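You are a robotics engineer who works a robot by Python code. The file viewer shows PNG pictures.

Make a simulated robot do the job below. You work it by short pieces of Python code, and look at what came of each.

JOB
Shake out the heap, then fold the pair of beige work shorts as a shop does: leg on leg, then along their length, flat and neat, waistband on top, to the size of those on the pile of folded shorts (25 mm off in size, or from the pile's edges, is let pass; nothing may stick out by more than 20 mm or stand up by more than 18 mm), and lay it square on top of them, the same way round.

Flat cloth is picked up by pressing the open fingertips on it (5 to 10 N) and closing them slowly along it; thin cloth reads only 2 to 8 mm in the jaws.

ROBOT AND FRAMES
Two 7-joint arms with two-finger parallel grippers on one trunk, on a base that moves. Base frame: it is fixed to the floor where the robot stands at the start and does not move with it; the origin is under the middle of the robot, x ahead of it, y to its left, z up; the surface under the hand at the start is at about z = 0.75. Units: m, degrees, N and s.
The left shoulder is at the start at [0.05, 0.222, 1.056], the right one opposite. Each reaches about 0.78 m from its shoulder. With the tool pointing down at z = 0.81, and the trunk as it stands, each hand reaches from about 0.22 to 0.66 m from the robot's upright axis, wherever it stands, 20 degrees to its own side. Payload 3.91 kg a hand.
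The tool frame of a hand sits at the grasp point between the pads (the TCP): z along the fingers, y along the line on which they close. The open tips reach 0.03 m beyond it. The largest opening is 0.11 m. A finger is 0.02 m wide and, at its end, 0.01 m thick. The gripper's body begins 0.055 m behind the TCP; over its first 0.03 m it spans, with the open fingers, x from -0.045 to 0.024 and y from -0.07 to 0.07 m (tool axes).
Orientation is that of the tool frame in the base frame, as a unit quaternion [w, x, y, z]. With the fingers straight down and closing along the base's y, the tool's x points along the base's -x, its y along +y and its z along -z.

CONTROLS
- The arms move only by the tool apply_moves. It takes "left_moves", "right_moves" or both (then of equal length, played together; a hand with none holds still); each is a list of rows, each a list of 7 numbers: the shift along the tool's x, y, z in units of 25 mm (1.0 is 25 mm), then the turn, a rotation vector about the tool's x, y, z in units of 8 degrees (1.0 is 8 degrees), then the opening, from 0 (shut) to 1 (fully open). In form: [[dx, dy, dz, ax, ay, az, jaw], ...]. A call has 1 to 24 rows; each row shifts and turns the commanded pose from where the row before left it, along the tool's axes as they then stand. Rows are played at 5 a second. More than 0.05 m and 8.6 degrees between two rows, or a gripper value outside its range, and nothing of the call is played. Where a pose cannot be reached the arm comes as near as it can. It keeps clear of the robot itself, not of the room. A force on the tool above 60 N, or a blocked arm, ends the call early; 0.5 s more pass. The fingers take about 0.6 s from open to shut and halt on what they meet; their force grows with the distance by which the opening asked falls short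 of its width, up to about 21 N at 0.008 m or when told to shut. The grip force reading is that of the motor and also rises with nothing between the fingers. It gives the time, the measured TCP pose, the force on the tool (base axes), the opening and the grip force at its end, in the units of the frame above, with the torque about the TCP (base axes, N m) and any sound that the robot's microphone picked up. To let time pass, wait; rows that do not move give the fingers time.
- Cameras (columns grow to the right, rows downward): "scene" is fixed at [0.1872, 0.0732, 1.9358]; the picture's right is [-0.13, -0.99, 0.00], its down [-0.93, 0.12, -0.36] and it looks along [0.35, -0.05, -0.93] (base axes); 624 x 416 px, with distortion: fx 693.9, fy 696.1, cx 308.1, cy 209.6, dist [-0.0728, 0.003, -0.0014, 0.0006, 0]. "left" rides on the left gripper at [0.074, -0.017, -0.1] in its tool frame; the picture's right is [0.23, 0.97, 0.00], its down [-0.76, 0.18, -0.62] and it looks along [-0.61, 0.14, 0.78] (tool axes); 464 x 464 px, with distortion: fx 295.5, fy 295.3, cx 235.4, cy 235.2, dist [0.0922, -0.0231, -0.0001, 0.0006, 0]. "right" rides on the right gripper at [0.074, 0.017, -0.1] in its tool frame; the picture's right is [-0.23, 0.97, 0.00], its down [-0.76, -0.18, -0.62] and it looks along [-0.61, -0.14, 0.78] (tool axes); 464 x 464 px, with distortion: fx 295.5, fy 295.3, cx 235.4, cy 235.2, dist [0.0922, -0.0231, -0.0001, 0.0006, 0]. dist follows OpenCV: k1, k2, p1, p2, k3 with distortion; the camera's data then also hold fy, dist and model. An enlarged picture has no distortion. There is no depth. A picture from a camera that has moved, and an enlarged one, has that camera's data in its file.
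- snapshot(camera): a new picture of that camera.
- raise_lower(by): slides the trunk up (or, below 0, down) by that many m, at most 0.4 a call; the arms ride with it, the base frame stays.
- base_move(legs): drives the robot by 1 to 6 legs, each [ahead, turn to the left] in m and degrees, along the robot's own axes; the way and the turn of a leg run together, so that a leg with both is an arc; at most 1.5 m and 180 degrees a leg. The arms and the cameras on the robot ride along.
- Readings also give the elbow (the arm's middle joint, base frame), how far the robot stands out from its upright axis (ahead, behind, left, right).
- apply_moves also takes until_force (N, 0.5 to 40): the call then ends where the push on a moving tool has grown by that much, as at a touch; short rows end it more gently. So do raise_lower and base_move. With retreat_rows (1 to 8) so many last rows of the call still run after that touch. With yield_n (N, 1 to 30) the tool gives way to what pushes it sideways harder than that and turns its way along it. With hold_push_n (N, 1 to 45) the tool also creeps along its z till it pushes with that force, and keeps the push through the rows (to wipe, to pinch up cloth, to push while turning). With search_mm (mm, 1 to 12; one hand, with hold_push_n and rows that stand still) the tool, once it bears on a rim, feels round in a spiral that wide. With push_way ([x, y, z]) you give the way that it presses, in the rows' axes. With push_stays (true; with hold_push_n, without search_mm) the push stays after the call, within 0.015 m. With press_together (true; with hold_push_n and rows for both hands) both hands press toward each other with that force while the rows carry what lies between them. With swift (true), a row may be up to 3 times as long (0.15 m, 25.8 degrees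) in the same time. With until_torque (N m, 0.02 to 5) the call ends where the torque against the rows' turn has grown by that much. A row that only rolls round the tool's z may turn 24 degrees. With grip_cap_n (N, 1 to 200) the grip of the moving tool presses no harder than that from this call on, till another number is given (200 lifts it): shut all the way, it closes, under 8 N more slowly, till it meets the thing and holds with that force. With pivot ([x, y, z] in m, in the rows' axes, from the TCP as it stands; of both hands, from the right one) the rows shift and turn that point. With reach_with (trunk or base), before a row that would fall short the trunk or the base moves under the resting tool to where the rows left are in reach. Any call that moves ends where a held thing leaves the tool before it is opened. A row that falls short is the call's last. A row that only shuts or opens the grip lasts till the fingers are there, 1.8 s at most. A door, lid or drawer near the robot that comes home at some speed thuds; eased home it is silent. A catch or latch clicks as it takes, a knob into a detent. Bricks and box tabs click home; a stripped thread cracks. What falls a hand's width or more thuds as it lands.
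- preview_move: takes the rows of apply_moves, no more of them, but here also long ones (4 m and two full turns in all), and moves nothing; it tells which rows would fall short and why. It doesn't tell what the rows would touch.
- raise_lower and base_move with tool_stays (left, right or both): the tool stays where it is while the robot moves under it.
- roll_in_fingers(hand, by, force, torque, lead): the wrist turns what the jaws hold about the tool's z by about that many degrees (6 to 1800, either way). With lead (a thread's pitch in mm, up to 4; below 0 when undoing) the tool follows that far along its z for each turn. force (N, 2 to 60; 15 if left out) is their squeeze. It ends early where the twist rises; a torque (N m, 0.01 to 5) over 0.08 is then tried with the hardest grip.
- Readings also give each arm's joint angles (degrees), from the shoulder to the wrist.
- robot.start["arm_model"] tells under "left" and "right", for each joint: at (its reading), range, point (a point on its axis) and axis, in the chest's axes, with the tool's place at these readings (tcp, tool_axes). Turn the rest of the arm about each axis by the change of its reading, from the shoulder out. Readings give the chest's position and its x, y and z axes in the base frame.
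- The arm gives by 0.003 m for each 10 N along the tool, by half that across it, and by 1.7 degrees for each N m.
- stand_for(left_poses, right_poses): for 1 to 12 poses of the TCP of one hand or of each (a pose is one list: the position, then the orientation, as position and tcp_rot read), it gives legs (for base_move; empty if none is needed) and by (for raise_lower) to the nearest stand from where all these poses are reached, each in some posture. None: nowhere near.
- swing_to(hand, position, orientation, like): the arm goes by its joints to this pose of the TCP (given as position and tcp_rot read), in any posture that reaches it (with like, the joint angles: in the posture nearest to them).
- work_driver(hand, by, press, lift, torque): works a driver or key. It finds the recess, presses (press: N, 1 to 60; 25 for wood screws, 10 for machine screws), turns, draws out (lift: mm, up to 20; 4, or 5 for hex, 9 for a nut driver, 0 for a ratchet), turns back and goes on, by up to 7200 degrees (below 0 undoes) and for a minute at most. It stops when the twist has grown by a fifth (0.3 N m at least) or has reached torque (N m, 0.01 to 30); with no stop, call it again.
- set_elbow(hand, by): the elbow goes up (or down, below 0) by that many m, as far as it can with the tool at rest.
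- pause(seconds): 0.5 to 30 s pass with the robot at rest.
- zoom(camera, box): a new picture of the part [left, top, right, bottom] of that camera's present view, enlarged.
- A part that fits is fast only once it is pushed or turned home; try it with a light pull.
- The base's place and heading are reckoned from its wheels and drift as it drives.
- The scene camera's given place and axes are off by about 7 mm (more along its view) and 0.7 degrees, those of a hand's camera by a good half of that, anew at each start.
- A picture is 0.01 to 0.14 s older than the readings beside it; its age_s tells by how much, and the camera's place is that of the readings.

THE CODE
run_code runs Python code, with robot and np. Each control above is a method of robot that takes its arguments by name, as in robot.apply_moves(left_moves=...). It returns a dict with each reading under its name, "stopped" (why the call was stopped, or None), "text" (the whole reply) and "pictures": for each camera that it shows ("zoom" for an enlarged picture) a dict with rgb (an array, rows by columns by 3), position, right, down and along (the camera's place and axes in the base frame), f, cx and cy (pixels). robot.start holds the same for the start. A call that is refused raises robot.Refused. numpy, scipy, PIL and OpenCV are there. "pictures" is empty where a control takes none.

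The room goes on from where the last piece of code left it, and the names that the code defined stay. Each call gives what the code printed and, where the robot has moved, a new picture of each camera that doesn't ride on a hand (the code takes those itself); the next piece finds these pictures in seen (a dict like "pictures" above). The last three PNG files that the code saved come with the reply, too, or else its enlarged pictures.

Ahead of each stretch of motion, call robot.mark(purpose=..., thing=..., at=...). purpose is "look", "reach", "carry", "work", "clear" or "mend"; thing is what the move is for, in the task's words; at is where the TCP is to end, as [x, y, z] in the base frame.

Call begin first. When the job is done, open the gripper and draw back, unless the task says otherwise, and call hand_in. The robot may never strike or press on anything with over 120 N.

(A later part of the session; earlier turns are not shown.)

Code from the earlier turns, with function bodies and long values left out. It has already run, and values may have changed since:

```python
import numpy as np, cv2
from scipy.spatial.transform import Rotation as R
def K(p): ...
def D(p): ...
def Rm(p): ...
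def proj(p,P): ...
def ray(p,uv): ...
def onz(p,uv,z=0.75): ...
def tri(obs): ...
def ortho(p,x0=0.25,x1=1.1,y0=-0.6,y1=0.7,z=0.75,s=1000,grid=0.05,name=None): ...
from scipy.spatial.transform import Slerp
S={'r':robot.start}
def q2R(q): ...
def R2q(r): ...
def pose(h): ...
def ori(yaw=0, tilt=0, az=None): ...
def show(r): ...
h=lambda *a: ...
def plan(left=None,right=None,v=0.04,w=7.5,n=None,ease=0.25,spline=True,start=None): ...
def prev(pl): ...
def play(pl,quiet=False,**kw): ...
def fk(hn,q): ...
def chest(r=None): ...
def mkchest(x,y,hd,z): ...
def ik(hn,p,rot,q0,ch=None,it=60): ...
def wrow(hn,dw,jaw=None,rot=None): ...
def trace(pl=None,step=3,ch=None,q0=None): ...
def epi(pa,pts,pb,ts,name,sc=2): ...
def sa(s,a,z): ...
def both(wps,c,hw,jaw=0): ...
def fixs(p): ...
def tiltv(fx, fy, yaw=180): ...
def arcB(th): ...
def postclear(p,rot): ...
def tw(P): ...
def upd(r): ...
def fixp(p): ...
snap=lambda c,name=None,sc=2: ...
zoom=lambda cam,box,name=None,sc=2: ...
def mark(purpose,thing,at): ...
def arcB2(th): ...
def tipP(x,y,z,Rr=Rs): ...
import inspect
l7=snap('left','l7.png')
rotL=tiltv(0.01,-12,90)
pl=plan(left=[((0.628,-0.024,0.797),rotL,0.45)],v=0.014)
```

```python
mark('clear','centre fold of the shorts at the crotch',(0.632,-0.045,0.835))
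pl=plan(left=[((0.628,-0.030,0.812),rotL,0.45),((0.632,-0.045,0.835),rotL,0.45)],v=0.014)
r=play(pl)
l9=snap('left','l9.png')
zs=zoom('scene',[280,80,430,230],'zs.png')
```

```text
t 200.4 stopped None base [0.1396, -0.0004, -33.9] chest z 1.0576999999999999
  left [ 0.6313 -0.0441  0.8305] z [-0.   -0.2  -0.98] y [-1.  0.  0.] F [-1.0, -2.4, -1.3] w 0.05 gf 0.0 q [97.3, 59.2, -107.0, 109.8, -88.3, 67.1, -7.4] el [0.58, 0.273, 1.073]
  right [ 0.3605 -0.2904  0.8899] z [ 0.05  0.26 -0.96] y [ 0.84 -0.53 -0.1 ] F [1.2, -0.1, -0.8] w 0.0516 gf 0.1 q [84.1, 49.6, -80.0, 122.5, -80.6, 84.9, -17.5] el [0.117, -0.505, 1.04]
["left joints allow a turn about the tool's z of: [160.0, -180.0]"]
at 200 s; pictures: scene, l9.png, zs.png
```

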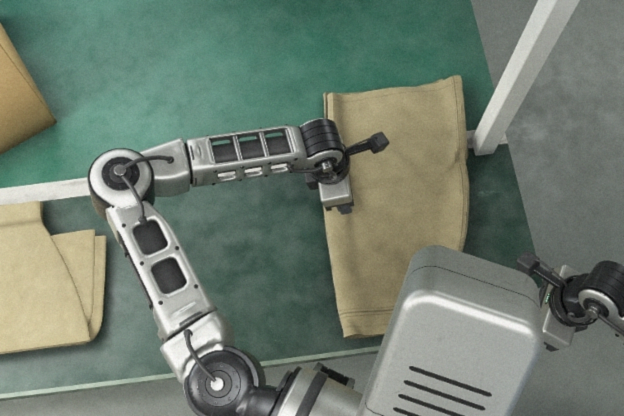

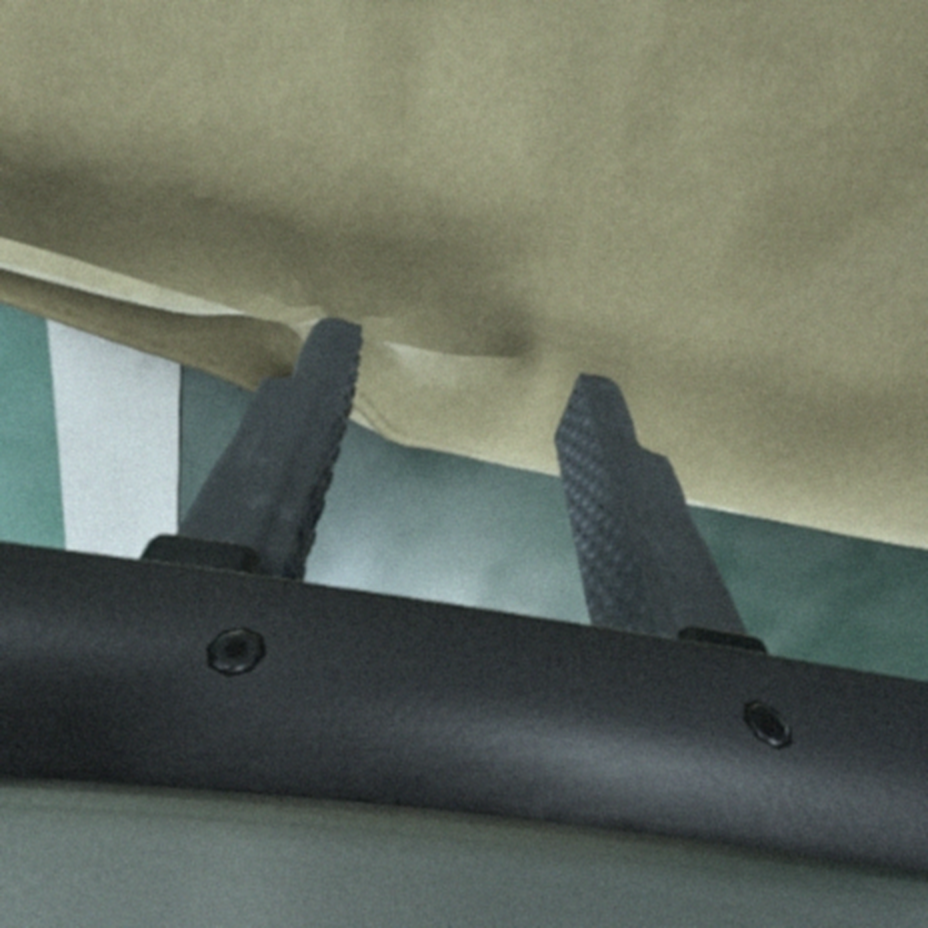

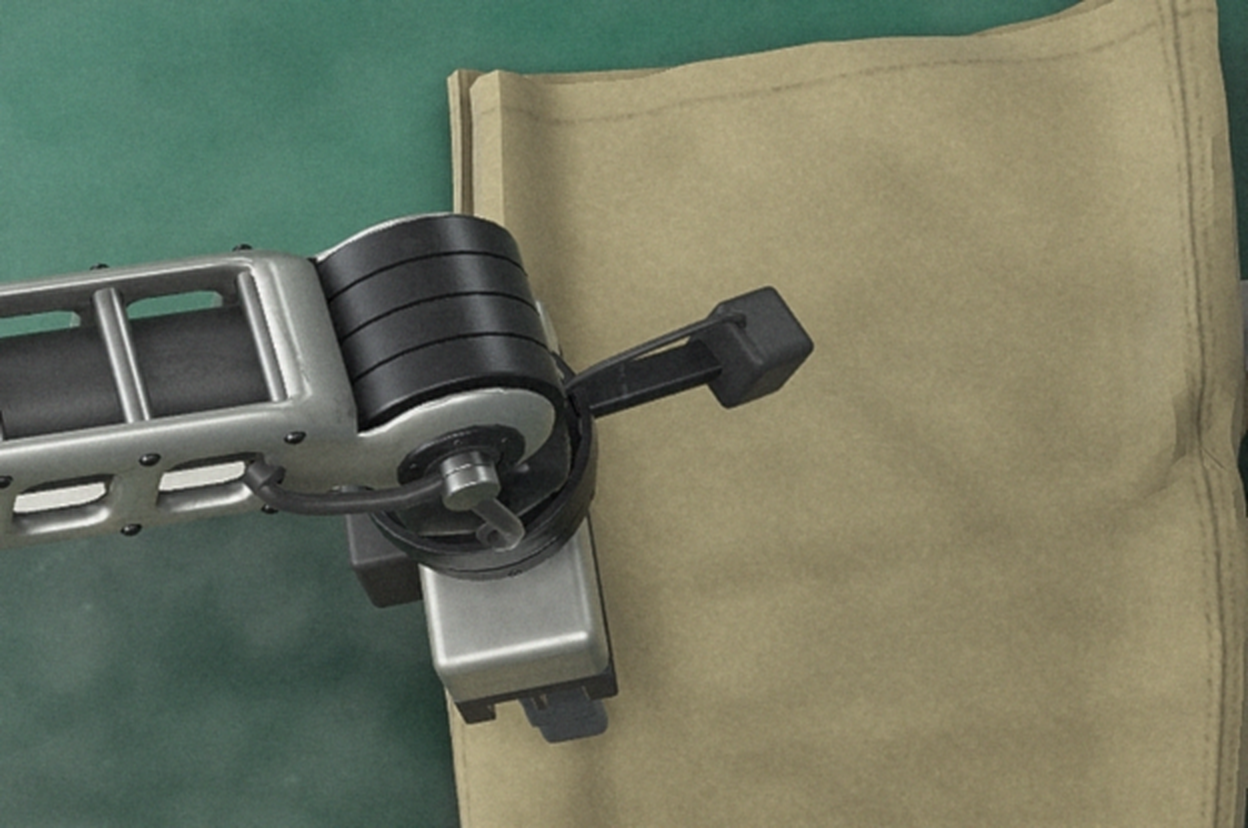

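```python
zl=zoom('left',[0,70,330,270],'zl.png')
for uv in [(490,355),(385,343),(290,308),(240,317),(100,275),(0,240),(400,445),(250,388),(0,302)]:
    print(uv,[np.round(onz(l9,h(*uv),z),3).tolist() for z in (0.755,0.77,0.785)])
print()
for uv in [(460,228),(330,178),(290,188),(100,135),(0,103),(325,290),(280,210)]:
    print(uv,[np.round(onz(l7,h(*uv),z),3).tolist() for z in (0.755,0.77,0.785,0.8)])
```

```text
(490, 355) [[[0.62, -0.047, 0.755]], [[0.622, -0.051, 0.77]], [[0.625, -0.055, 0.785]]]
(385, 343) [[[0.654, -0.044, 0.755]], [[0.653, -0.048, 0.77]], [[0.653, -0.052, 0.785]]]
(290, 308) [[[0.683, -0.048, 0.755]], [[0.681, -0.052, 0.77]], [[0.678, -0.056, 0.785]]]
(240, 317) [[[0.698, -0.042, 0.755]], [[0.694, -0.046, 0.77]], [[0.69, -0.051, 0.785]]]
(100, 275) [[[0.736, -0.045, 0.755]], [[0.729, -0.049, 0.77]], [[0.722, -0.053, 0.785]]]
(0, 240) [[[0.76, -0.049, 0.755]], [[0.751, -0.052, 0.77]], [[0.742, -0.056, 0.785]]]
(400, 445) [[[0.643, -0.009, 0.755]], [[0.644, -0.016, 0.77]], [[0.644, -0.023, 0.785]]]
(250, 388) [[[0.694, -0.02, 0.755]], [[0.69, -0.026, 0.77]], [[0.686, -0.032, 0.785]]]
(0, 302) [[[0.762, -0.031, 0.755]], [[0.753, -0.036, 0.77]], [[0.744, -0.042, 0.785]]]

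(460, 228) [[[0.631, -0.055, 0.755]], [[0.632, -0.056, 0.77]], [[0.633, -0.057, 0.785]], [[0.634, -0.058, 0.8]]]
(330, 178) [[[0.675, -0.06, 0.755]], [[0.673, -0.06, 0.77]], [[0.671, -0.061, 0.785]], [[0.668, -0.062, 0.8]]]
(290, 188) [[[0.687, -0.054, 0.755]], [[0.684, -0.055, 0.77]], [[0.681, -0.056, 0.785]], [[0.678, -0.057, 0.8]]]
(100, 135) [[[0.742, -0.054, 0.755]], [[0.735, -0.055, 0.77]], [[0.728, -0.057, 0.785]], [[0.722, -0.058, 0.8]]]
(0, 103) [[[0.768, -0.055, 0.755]], [[0.76, -0.057, 0.77]], [[0.751, -0.058, 0.785]], [[0.742, -0.059, 0.8]]]
(325, 290) [[[0.673, -0.025, 0.755]], [[0.671, -0.028, 0.77]], [[0.669, -0.031, 0.785]], [[0.667, -0.035, 0.8]]]
(280, 210) [[[0.69, -0.047, 0.755]], [[0.686, -0.048, 0.77]], [[0.683, -0.05, 0.785]], [[0.68, -0.052, 0.8]]]
at 200 s; pictures: zl.png
```

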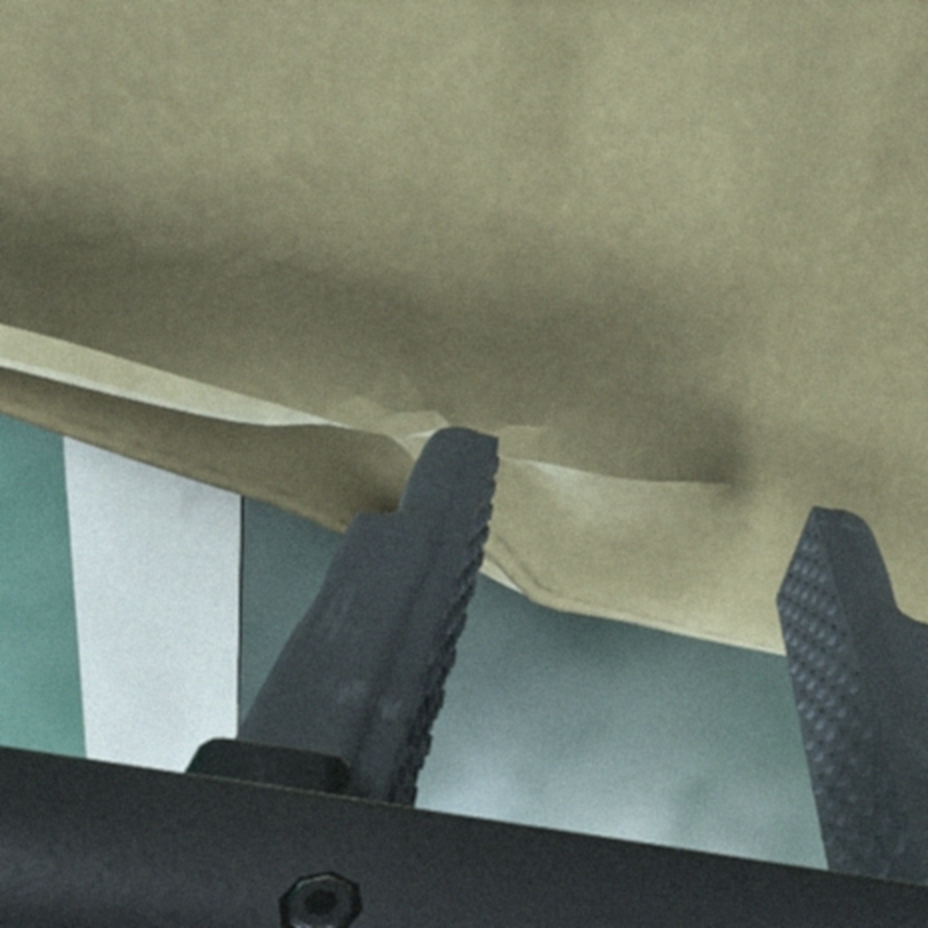

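```python
mark('work','inner seam of the shorts at the crotch',(0.668,0.012,0.815))
pl=plan(left=[((0.655,-0.080,0.828),rotL,0.5),((0.668,-0.088,0.800),rotL,0.5),((0.668,-0.070,0.7965),rotL,0.5),((0.668,-0.020,0.7965),rotL,0.5),((0.668,0.0,0.799),rotL,0.5),((0.660,0.015,0.835),rotL,0.5)],v=0.012)
r=play(pl)
l10=snap('left','l10.png')
zs=zoom('scene',[280,80,430,230],'zs.png')
```

```text
t 204.8 stopped None base [0.1396, -0.0004, -33.9] chest z 1.0578999999999998
  left [0.6602 0.0153 0.8352] z [-0.   -0.21 -0.98] y [-1.   -0.01  0.  ] F [1.6, -0.8, -0.7] w 0.0529 gf 0.3 q [97.4, 69.4, -106.0, 108.8, -86.5, 69.3, -18.4] el [0.555, 0.319, 1.068]
  right [ 0.3605 -0.2904  0.8899] z [ 0.05  0.26 -0.96] y [ 0.84 -0.53 -0.1 ] F [0.5, 0.4, -1.2] w 0.0516 gf 0.1 q [84.1, 49.6, -80.0, 122.5, -80.6, 84.8, -17.5] el [0.117, -0.505, 1.04]
["left joints allow a turn about the tool's z of: [150.0, -190.0]"]
at 205 s; pictures: scene, l10.png, zs.png
```

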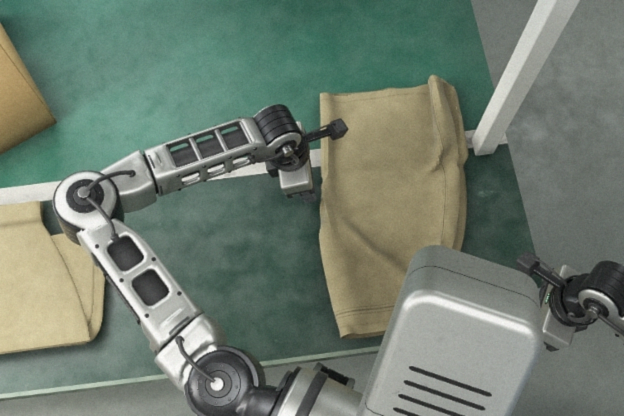

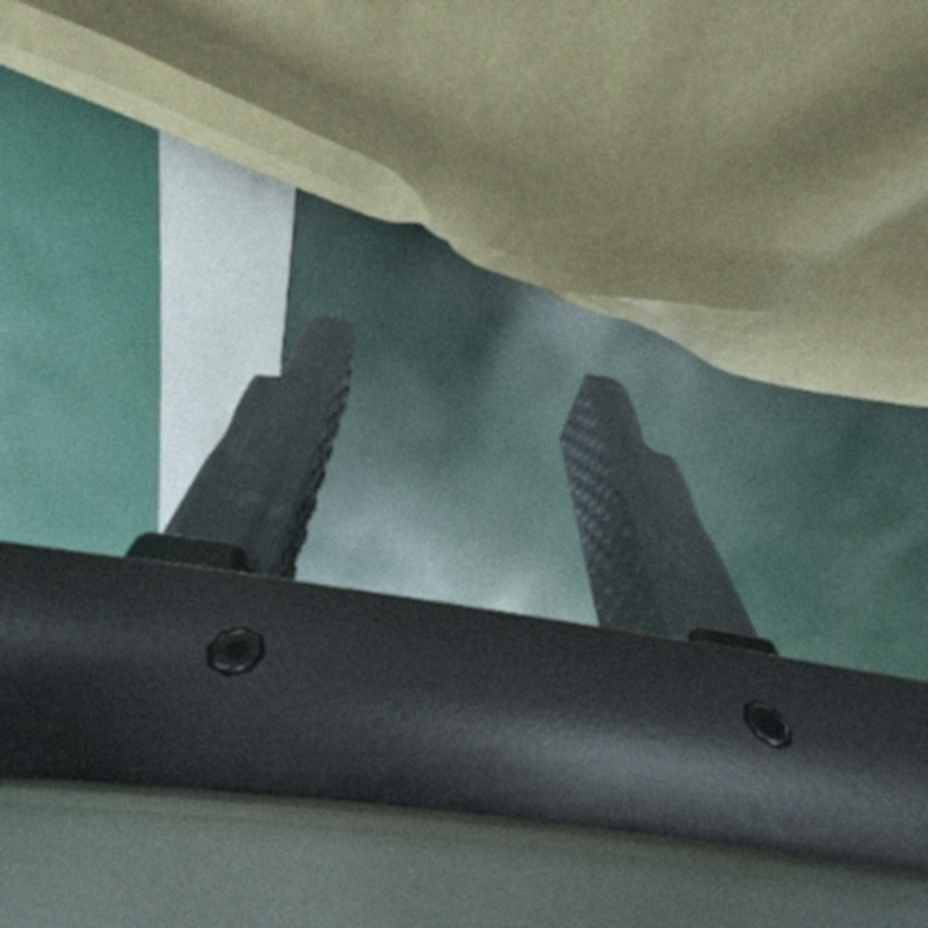

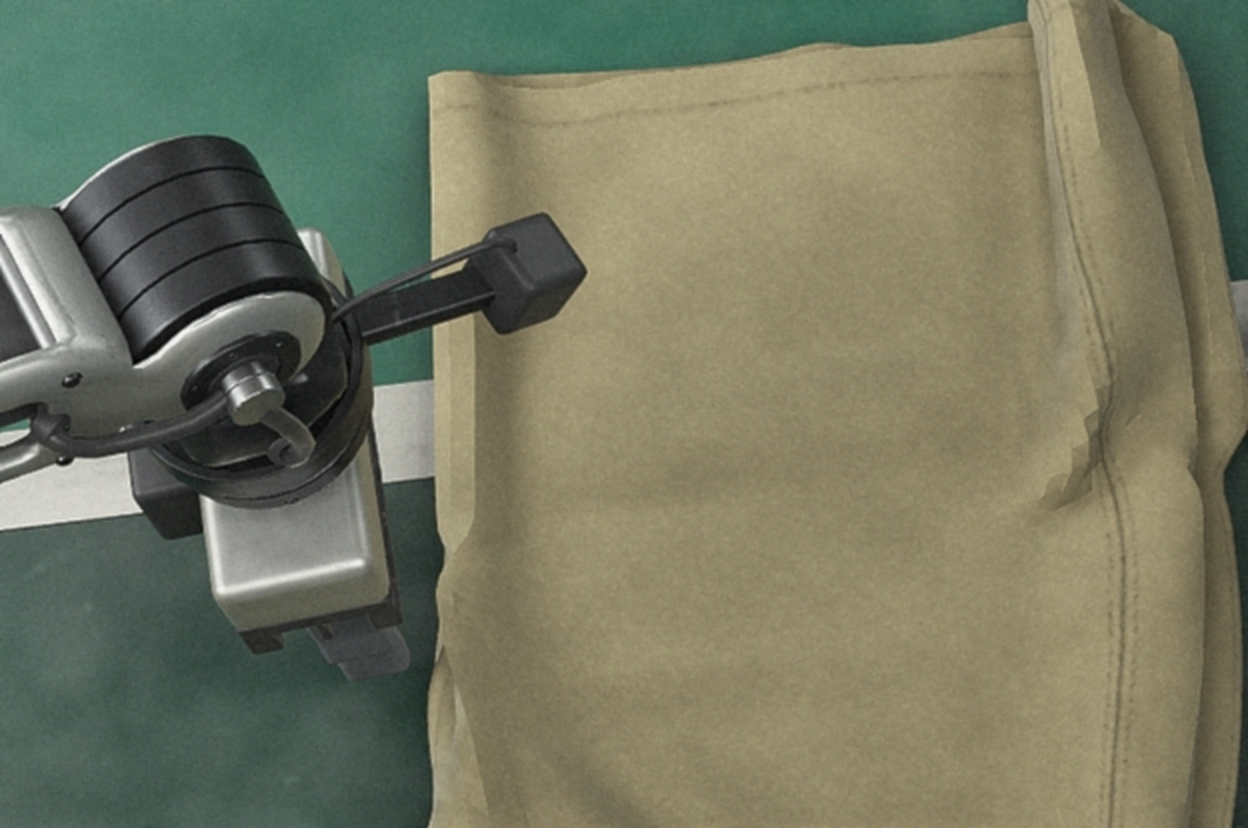

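```python
z1=zoom('scene',[300,60,500,194],'z1.png')
z2=zoom('scene',[300,180,520,350],'z2.png')
z3=zoom('scene',[270,50,520,360],'z3.png')
ortho(z3,0.33,0.92,-0.40,0.08,0.762,1800,'o.png')
```

```text
Traceback (most recent call last):
  File "code79", line 5, in <module>
    ortho(z3,0.33,0.92,-0.40,0.08,0.762,1800,'o.png')
    ~~~~~^^^^^^^^^^^^^^^^^^^^^^^^^^^^^^^^^^^^^^^^^^^^
  File "code2", line 40, in ortho
    for x in np.arange(np.ceil(x0/grid)*grid,x1,grid):
                               ~~^~~~~
TypeError: unsupported operand type(s) for /: 'float' and 'str'
at 205 s; pictures: z1.png, z2.png, z3.png
```

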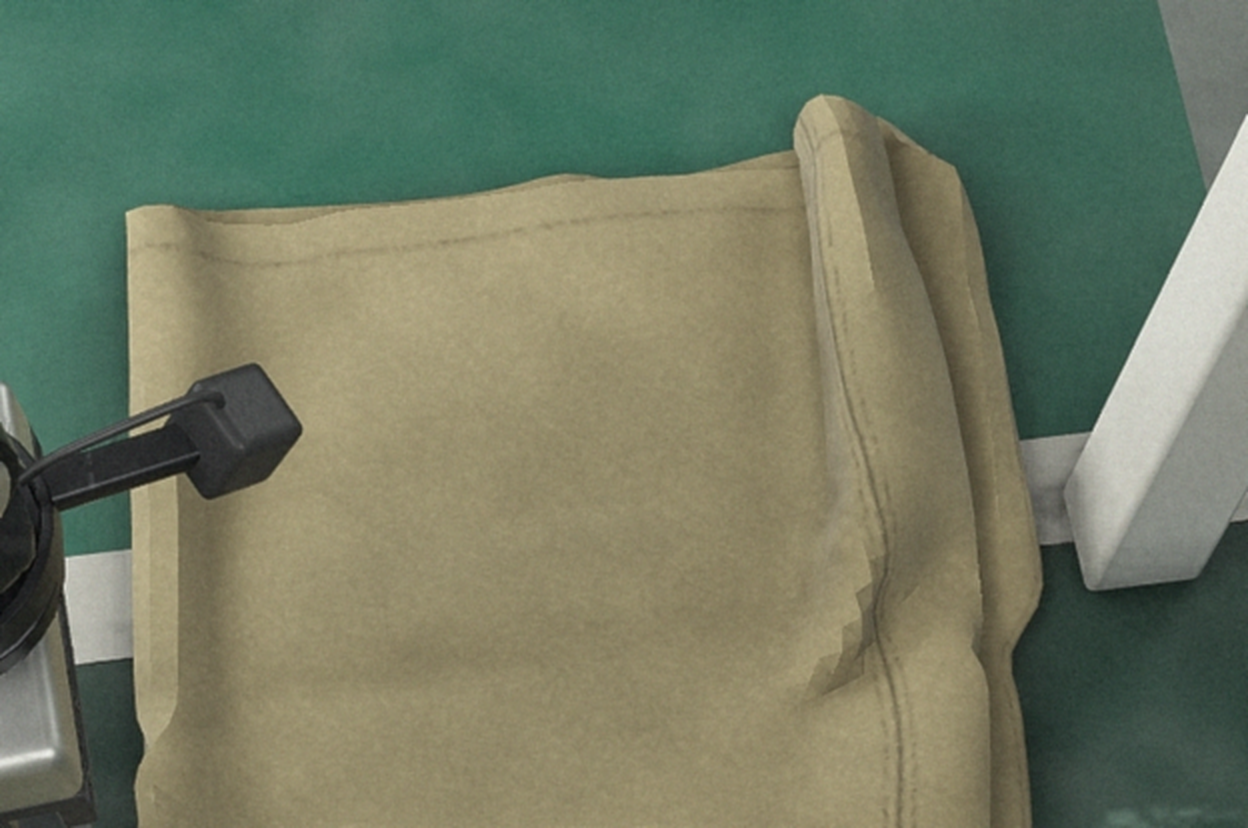

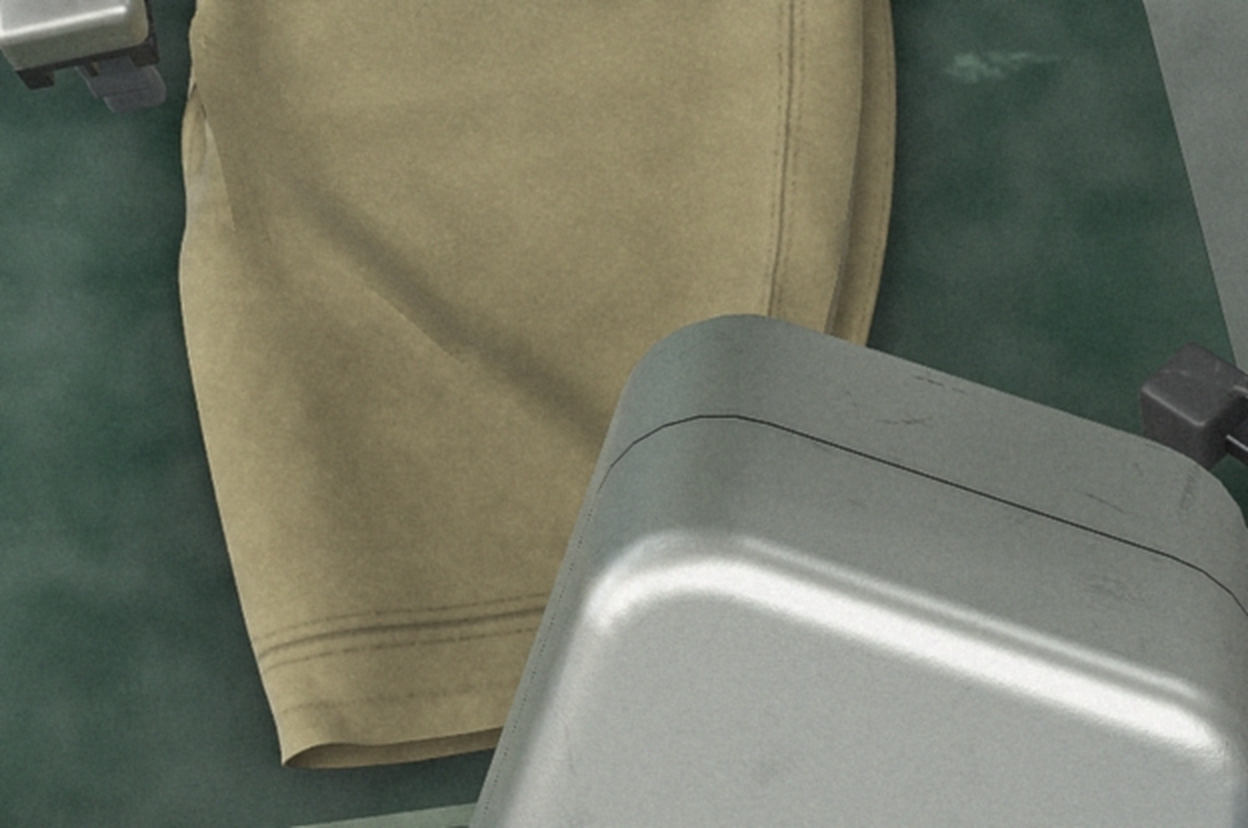

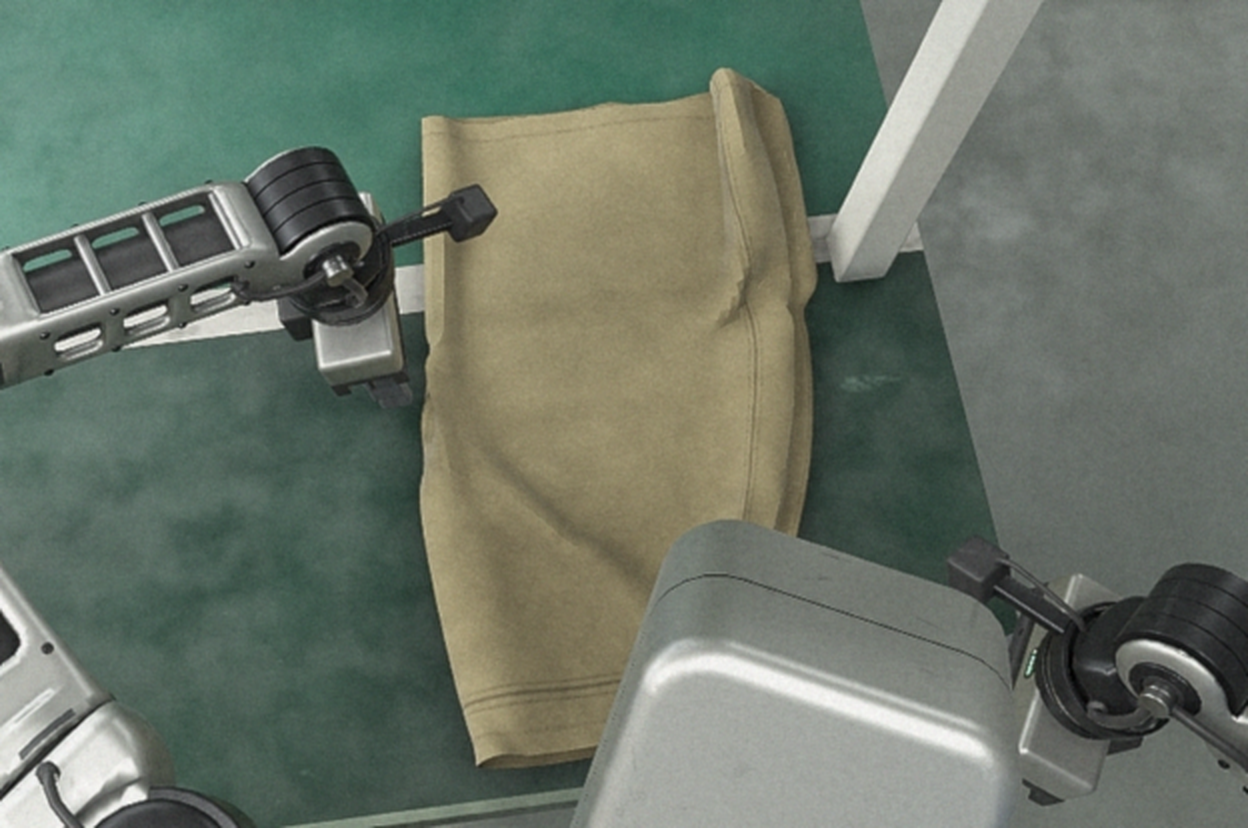

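```python
import linecache
ortho(z3,0.33,0.92,-0.40,0.08,0.762,1800,name='o.png')
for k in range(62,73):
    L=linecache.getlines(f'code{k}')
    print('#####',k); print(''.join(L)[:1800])
```

```text
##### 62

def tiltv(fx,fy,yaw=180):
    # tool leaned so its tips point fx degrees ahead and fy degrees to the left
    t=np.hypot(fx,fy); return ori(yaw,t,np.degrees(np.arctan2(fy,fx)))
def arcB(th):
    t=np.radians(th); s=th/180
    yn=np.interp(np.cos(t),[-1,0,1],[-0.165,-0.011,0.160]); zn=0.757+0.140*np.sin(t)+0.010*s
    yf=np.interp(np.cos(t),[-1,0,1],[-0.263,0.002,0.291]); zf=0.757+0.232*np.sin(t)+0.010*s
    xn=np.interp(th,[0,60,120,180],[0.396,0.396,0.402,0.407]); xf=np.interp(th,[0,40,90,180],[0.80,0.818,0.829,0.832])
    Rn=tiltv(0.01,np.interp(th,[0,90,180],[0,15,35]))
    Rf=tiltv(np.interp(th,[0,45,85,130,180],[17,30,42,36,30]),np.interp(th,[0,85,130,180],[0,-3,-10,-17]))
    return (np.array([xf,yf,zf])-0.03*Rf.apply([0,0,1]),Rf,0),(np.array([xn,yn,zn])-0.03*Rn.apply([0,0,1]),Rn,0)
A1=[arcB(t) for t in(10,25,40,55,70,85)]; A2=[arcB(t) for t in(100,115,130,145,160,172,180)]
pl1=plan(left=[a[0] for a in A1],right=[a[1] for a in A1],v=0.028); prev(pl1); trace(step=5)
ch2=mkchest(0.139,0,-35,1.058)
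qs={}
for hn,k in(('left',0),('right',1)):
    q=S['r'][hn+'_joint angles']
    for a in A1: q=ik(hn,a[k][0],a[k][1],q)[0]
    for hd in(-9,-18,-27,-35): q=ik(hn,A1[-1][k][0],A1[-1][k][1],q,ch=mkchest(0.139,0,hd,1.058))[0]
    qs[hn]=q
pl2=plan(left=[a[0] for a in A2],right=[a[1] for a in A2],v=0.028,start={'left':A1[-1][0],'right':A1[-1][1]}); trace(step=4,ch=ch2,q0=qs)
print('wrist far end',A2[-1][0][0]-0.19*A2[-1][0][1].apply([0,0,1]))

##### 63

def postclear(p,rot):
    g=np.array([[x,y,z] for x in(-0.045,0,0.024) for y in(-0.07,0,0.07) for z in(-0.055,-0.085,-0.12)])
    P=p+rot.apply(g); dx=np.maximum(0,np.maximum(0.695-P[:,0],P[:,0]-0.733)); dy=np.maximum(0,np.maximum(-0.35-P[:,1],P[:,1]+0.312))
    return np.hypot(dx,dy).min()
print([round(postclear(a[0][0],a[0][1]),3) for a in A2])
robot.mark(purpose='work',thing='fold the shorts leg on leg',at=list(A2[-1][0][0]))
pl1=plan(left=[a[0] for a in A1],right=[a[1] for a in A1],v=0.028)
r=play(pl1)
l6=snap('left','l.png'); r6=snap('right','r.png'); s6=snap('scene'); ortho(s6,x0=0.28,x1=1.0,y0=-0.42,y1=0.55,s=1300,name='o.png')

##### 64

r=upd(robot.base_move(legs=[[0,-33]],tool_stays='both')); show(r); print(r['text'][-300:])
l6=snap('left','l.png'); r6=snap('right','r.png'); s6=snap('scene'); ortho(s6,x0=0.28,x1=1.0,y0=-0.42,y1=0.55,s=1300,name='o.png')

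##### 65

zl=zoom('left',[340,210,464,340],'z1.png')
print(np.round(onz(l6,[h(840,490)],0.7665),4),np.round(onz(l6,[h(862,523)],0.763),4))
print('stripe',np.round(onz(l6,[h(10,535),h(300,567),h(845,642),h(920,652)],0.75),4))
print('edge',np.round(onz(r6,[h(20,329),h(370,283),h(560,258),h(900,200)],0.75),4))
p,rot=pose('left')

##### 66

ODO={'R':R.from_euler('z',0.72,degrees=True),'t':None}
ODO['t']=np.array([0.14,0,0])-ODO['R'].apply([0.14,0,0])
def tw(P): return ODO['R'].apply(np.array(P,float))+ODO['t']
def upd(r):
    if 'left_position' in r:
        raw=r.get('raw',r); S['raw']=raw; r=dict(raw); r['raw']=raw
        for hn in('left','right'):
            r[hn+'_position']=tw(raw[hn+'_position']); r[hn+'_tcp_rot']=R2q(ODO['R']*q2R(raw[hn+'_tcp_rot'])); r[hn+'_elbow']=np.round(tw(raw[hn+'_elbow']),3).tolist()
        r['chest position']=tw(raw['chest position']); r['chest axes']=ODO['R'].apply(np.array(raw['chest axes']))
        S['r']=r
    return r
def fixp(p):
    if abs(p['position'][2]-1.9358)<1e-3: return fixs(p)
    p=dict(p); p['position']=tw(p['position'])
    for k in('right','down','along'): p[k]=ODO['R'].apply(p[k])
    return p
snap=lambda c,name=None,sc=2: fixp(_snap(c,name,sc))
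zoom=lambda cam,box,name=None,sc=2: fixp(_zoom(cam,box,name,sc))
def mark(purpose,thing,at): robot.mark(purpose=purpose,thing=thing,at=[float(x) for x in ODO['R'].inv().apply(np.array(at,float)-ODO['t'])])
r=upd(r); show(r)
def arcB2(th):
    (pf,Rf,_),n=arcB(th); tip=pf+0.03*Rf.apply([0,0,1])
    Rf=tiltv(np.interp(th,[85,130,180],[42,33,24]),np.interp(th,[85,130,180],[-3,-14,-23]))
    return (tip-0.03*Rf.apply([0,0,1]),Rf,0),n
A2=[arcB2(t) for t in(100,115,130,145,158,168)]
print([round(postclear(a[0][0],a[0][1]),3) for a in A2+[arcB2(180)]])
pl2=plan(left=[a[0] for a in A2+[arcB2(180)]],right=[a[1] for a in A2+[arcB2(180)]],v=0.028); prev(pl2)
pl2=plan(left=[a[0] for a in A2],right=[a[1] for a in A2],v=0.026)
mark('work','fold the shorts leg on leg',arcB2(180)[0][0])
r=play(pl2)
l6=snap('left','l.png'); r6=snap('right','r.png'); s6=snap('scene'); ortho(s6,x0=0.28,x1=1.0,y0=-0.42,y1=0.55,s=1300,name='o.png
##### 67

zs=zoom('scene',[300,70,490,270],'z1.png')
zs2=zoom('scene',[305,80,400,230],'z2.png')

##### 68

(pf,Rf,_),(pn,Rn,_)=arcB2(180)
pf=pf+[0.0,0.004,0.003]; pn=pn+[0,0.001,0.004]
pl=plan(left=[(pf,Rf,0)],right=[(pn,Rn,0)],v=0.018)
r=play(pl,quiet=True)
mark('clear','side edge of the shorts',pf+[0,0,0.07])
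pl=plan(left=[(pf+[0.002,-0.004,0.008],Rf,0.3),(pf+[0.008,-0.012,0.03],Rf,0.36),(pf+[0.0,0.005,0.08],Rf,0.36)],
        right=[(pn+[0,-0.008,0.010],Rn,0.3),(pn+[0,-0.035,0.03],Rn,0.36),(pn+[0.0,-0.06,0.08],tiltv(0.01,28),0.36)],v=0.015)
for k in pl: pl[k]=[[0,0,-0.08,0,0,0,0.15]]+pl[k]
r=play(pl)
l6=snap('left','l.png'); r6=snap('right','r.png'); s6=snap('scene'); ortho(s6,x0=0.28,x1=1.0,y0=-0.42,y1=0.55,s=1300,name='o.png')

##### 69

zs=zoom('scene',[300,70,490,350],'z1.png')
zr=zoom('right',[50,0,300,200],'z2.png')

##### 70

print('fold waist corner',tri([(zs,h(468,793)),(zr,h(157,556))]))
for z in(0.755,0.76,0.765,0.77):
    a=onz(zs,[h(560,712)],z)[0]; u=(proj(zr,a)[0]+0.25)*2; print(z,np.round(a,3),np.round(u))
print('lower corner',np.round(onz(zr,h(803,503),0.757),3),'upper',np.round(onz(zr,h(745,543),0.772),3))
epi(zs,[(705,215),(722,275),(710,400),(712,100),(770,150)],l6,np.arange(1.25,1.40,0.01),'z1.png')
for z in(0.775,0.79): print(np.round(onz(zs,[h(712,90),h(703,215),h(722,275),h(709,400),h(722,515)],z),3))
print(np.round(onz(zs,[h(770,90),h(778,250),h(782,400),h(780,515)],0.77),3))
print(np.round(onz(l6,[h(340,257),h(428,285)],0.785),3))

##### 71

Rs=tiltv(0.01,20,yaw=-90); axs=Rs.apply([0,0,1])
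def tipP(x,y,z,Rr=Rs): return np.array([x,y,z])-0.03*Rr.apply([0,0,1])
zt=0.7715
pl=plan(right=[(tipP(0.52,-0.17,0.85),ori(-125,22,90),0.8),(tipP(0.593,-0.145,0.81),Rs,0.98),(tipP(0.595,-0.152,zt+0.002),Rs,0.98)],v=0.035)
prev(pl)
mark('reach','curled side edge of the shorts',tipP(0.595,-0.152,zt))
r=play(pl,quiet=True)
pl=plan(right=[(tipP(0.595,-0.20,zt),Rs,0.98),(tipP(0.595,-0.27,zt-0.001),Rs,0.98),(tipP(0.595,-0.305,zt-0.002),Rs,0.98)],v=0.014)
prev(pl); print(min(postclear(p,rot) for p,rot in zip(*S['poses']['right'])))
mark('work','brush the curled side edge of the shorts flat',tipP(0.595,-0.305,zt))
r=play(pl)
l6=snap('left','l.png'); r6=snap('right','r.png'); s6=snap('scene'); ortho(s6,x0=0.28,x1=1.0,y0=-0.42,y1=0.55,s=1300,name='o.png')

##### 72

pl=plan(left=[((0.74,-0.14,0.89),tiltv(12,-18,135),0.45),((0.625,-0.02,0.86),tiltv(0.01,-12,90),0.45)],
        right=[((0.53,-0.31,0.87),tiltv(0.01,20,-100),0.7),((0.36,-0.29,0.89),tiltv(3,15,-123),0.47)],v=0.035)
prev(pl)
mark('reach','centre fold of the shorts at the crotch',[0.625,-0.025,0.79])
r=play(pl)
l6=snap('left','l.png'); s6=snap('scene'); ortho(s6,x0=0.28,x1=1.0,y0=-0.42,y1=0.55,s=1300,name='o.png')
at 205 s; pictures: o.png
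```

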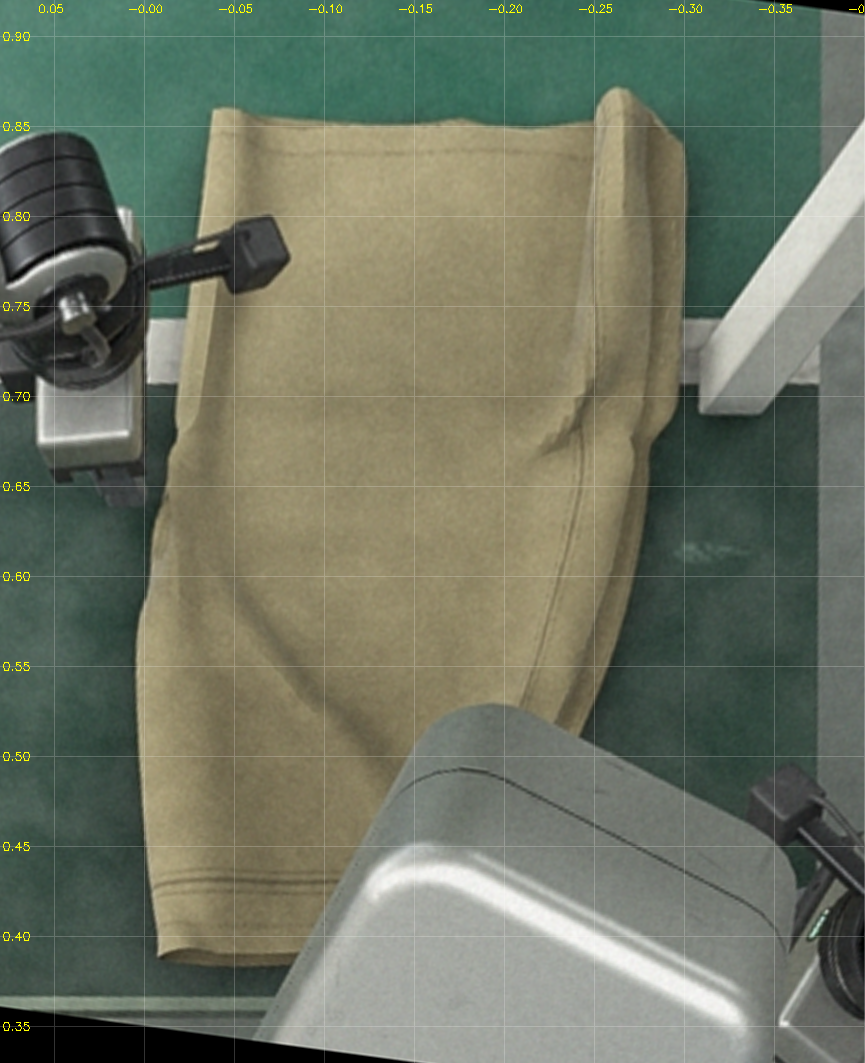

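```python
Rs=tiltv(0.01,20,yaw=-90)
zt=0.7725; xb=0.603
pl=plan(right=[(tipP(0.50,-0.21,0.85),ori(-110,21,90),0.8),(tipP(xb-0.003,-0.168,0.805),Rs,0.98),(tipP(xb,-0.178,zt+0.002),Rs,0.98)],v=0.035)
prev(pl)
st={'right':(tipP(xb,-0.178,zt+0.002),Rs,0.98)}
pl2=plan(right=[(tipP(xb,-0.205,zt),Rs,0.98),(tipP(xb,-0.26,zt),Rs,0.98),(tipP(xb,-0.295,zt),Rs,0.98)],v=0.013,start=st)
print(min(postclear(p,rot) for p,rot in zip(*S['poses']['right'])))
mark('mend','curled side edge of the shorts',tipP(xb,-0.295,zt))
r=play({'right_moves':pl['right_moves']+pl2['right_moves']})
z3=zoom('scene',[270,50,520,360],'z3.png'); ortho(z3,0.33,0.92,-0.40,0.08,0.762,1800,name='o.png')
l11=snap('left','l11.png'); r11=snap('right','r11.png')
```

```text
11 rows: every row is in reach
0.022013179995367227
t 209.6 stopped None base [0.1396, -0.0004, -33.9] chest z 1.0578999999999998
  left [0.6603 0.0152 0.8349] z [-0.   -0.21 -0.98] y [-1.   -0.01  0.01] F [0.8, -0.9, -1.0] w 0.0529 gf 0.2 q [97.3, 69.3, -106.0, 108.8, -86.4, 69.3, -18.4] el [0.555, 0.319, 1.068]
  right [ 0.6025 -0.3055  0.8004] z [-0.    0.35 -0.94] y [ 1.   -0.   -0.01] F [1.0, 1.2, -0.9] w 0.1067 gf 0.0 q [79.2, 0.3, -82.0, 35.0, -82.4, 85.7, -90.0] el [0.317, -0.358, 1.005]
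["right joints allow a turn about the tool's z of: [260.0, -80.0]"]
at 210 s; pictures: scene, o.png, l11.png, r11.png
```

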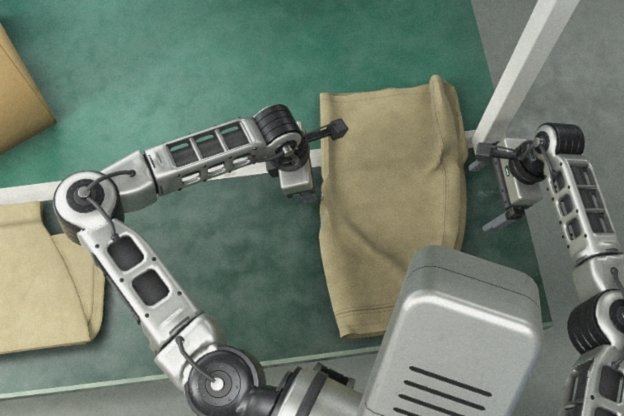

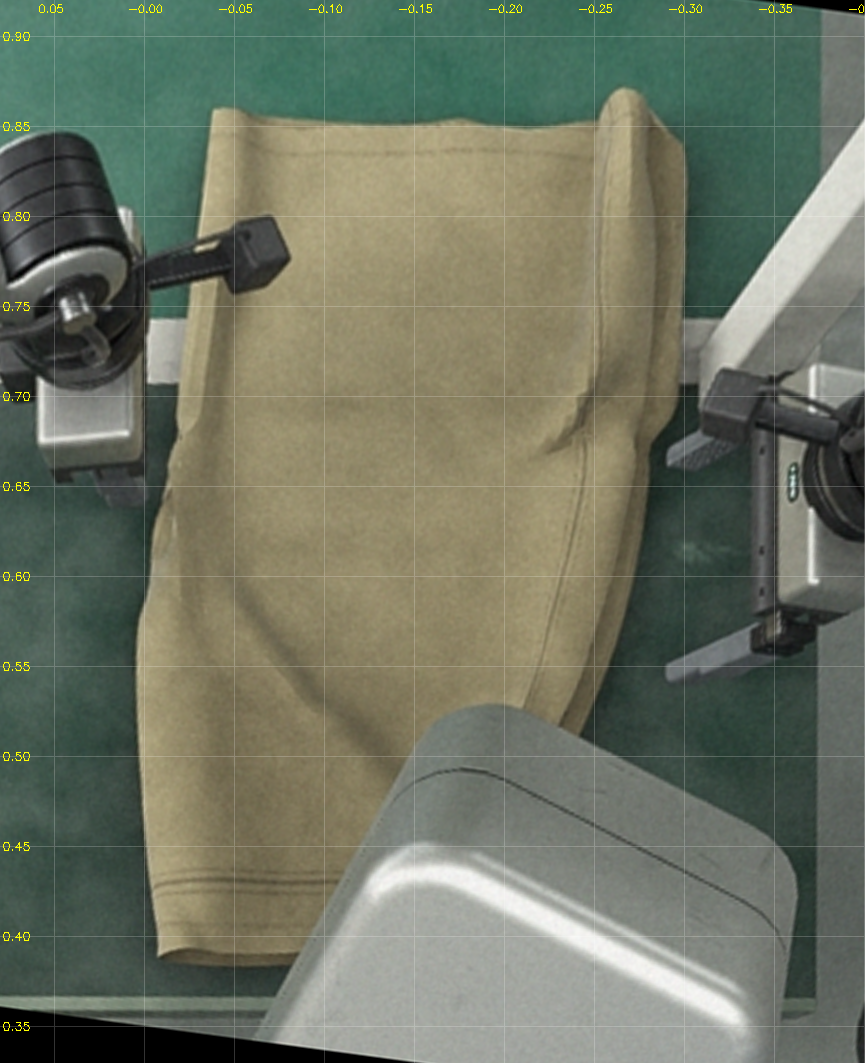

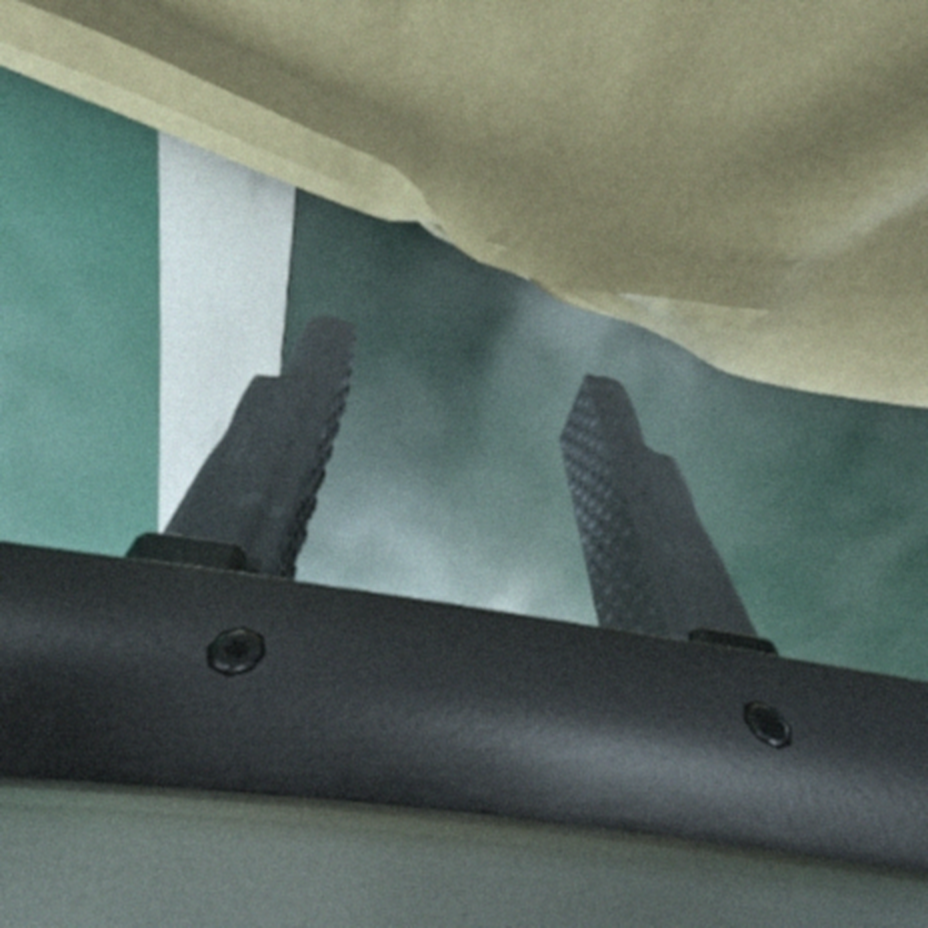

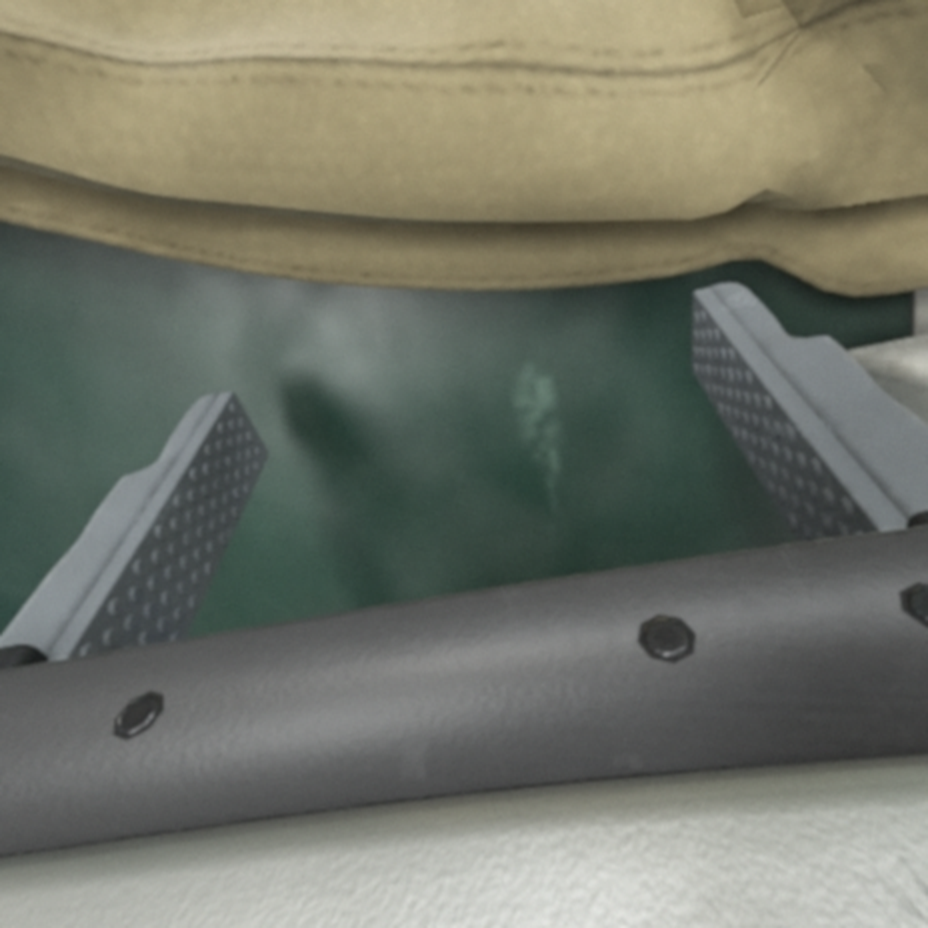

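```python
def postclear2(p,rot):
    g=[[x,y,z] for x in(-0.045,0,0.024) for y in(-0.07,0,0.07) for z in(-0.055,-0.085,-0.12)]
    g+=[[x,y,z] for x in(0.06,0.095) for y in(-0.04,0.0,0.04) for z in(-0.085,-0.125)]
    g+=[[0.05*np.cos(a),0.05*np.sin(a),z] for a in np.arange(8)*np.pi/4 for z in(-0.15,-0.19,-0.23)]
    g+=[[x,y,z] for x in(-0.01,0.01) for y in(-0.02,0.02) for z in(0.03,0,-0.03)]
    P=p+rot.apply(np.array(g)); dx=np.maximum(0,np.maximum(0.695-P[:,0],P[:,0]-0.733)); dy=np.maximum(0,np.maximum(-0.35-P[:,1],P[:,1]+0.312))
    return np.hypot(dx,dy).min()
q0=S['r']['left_joint angles']
for xt in(0.79,0.81):
  for yaw in(135,160,180,210):
    for fx,fy in((20,-28),(26,-24),(32,-18),(15,-33)):
        Rr=tiltv(fx,fy,yaw); p=tipP(xt,-0.29,0.775,Rr)
        q=q0
        for t in(0.3,0.6,1):
            q,e,a,el=ik('left',pose('left')[0]*(1-t)+p*t,Slerp([0,1],R.concatenate([pose('left')[1],Rr]))(t),q)
        print(xt,yaw,fx,fy,round(postclear2(p,Rr),3),round(e,3),np.round(q))
```

```text
0.79 135 20 -28 0.0 0.0 [  79.   17.  -89.   49. -104.   47.   24.]
0.79 135 26 -24 0.0 0.0 [  81.   16.  -95.   52. -112.   48.   34.]
0.79 135 32 -18 0.0 0.0 [  84.   12. -102.   51. -118.   52.   42.]
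0.79 135 15 -33 0.01 0.0 [ 77.  19. -85.  46. -96.  46.  14.]
0.79 160 20 -28 0.001 0.0 [  79.   17.  -89.   49. -104.   48.   49.]
0.79 160 26 -24 0.0 0.0 [  81.   16.  -95.   52. -113.   48.   59.]
0.79 160 32 -18 0.0 0.0 [  84.   12. -102.   51. -118.   52.   67.]
0.79 160 15 -33 0.014 0.0 [ 77.  19. -85.  46. -96.  46.  39.]
0.79 180 20 -28 0.0 0.0 [  79.   17.  -89.   49. -104.   48.   69.]
0.79 180 26 -24 0.0 0.0 [  81.   16.  -95.   52. -113.   48.   79.]
0.79 180 32 -18 0.0 0.0 [  84.   12. -102.   51. -118.   52.   87.]
0.79 180 15 -33 0.006 0.0 [ 77.  19. -86.  46. -95.  46.  59.]
0.79 210 20 -28 0.009 0.0 [  79.   17.  -89.   49. -105.   48.   99.]
0.79 210 26 -24 0.0 0.0 [  81.   16.  -94.   52. -114.   49.  109.]
0.79 210 32 -18 0.0 0.0 [  83.   12. -100.   51. -119.   52.  117.]
0.79 210 15 -33 0.023 0.0 [ 78.  19. -86.  46. -95.  46.  89.]
0.81 135 20 -28 0.013 0.0 [  79.   14.  -87.   39. -100.   47.   15.]
0.81 135 26 -24 0.003 0.0 [  80.   13.  -93.   44. -109.   47.   27.]
0.81 135 32 -18 0.0 0.0 [  82.   10. -100.   43. -115.   50.   35.]
0.81 135 15 -33 0.022 0.0 [ 77.  14. -83.  36. -91.  47.   5.]
0.81 160 20 -28 0.011 0.0 [  79.   14.  -87.   39. -100.   47.   40.]
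0.81 160 26 -24 0.003 0.0 [  80.   13.  -93.   44. -109.   47.   52.]
0.81 160 32 -18 0.0 0.0 [  82.   10. -100.   43. -116.   50.   60.]
0.81 160 15 -33 0.021 0.0 [ 77.  14. -83.  36. -91.  47.  30.]
0.81 180 20 -28 0.001 0.0 [  79.   14.  -87.   39. -100.   47.   60.]
0.81 180 26 -24 0.0 0.0 [  80.   13.  -93.   44. -109.   47.   72.]
0.81 180 32 -18 0.0 0.0 [  82.   10. -100.   43. -116.   50.   80.]
0.81 180 15 -33 0.009 0.0 [ 77.  14. -84.  36. -90.  47.  50.]
0.81 210 20 -28 0.024 0.0 [  79.   14.  -88.   39. -100.   47.   90.]
0.81 210 26 -24 0.005 0.0 [  80.   13.  -92.   44. -110.   48.  101.]
0.81 210 32 -18 0.0 0.0 [  82.   10.  -99.   43. -116.   50.  110.]
0.81 210 15 -33 0.041 0.0 [ 78.  14. -85.  36. -90.  46.  80.]
at 210 s; pictures: none, as the robot has not moved
```

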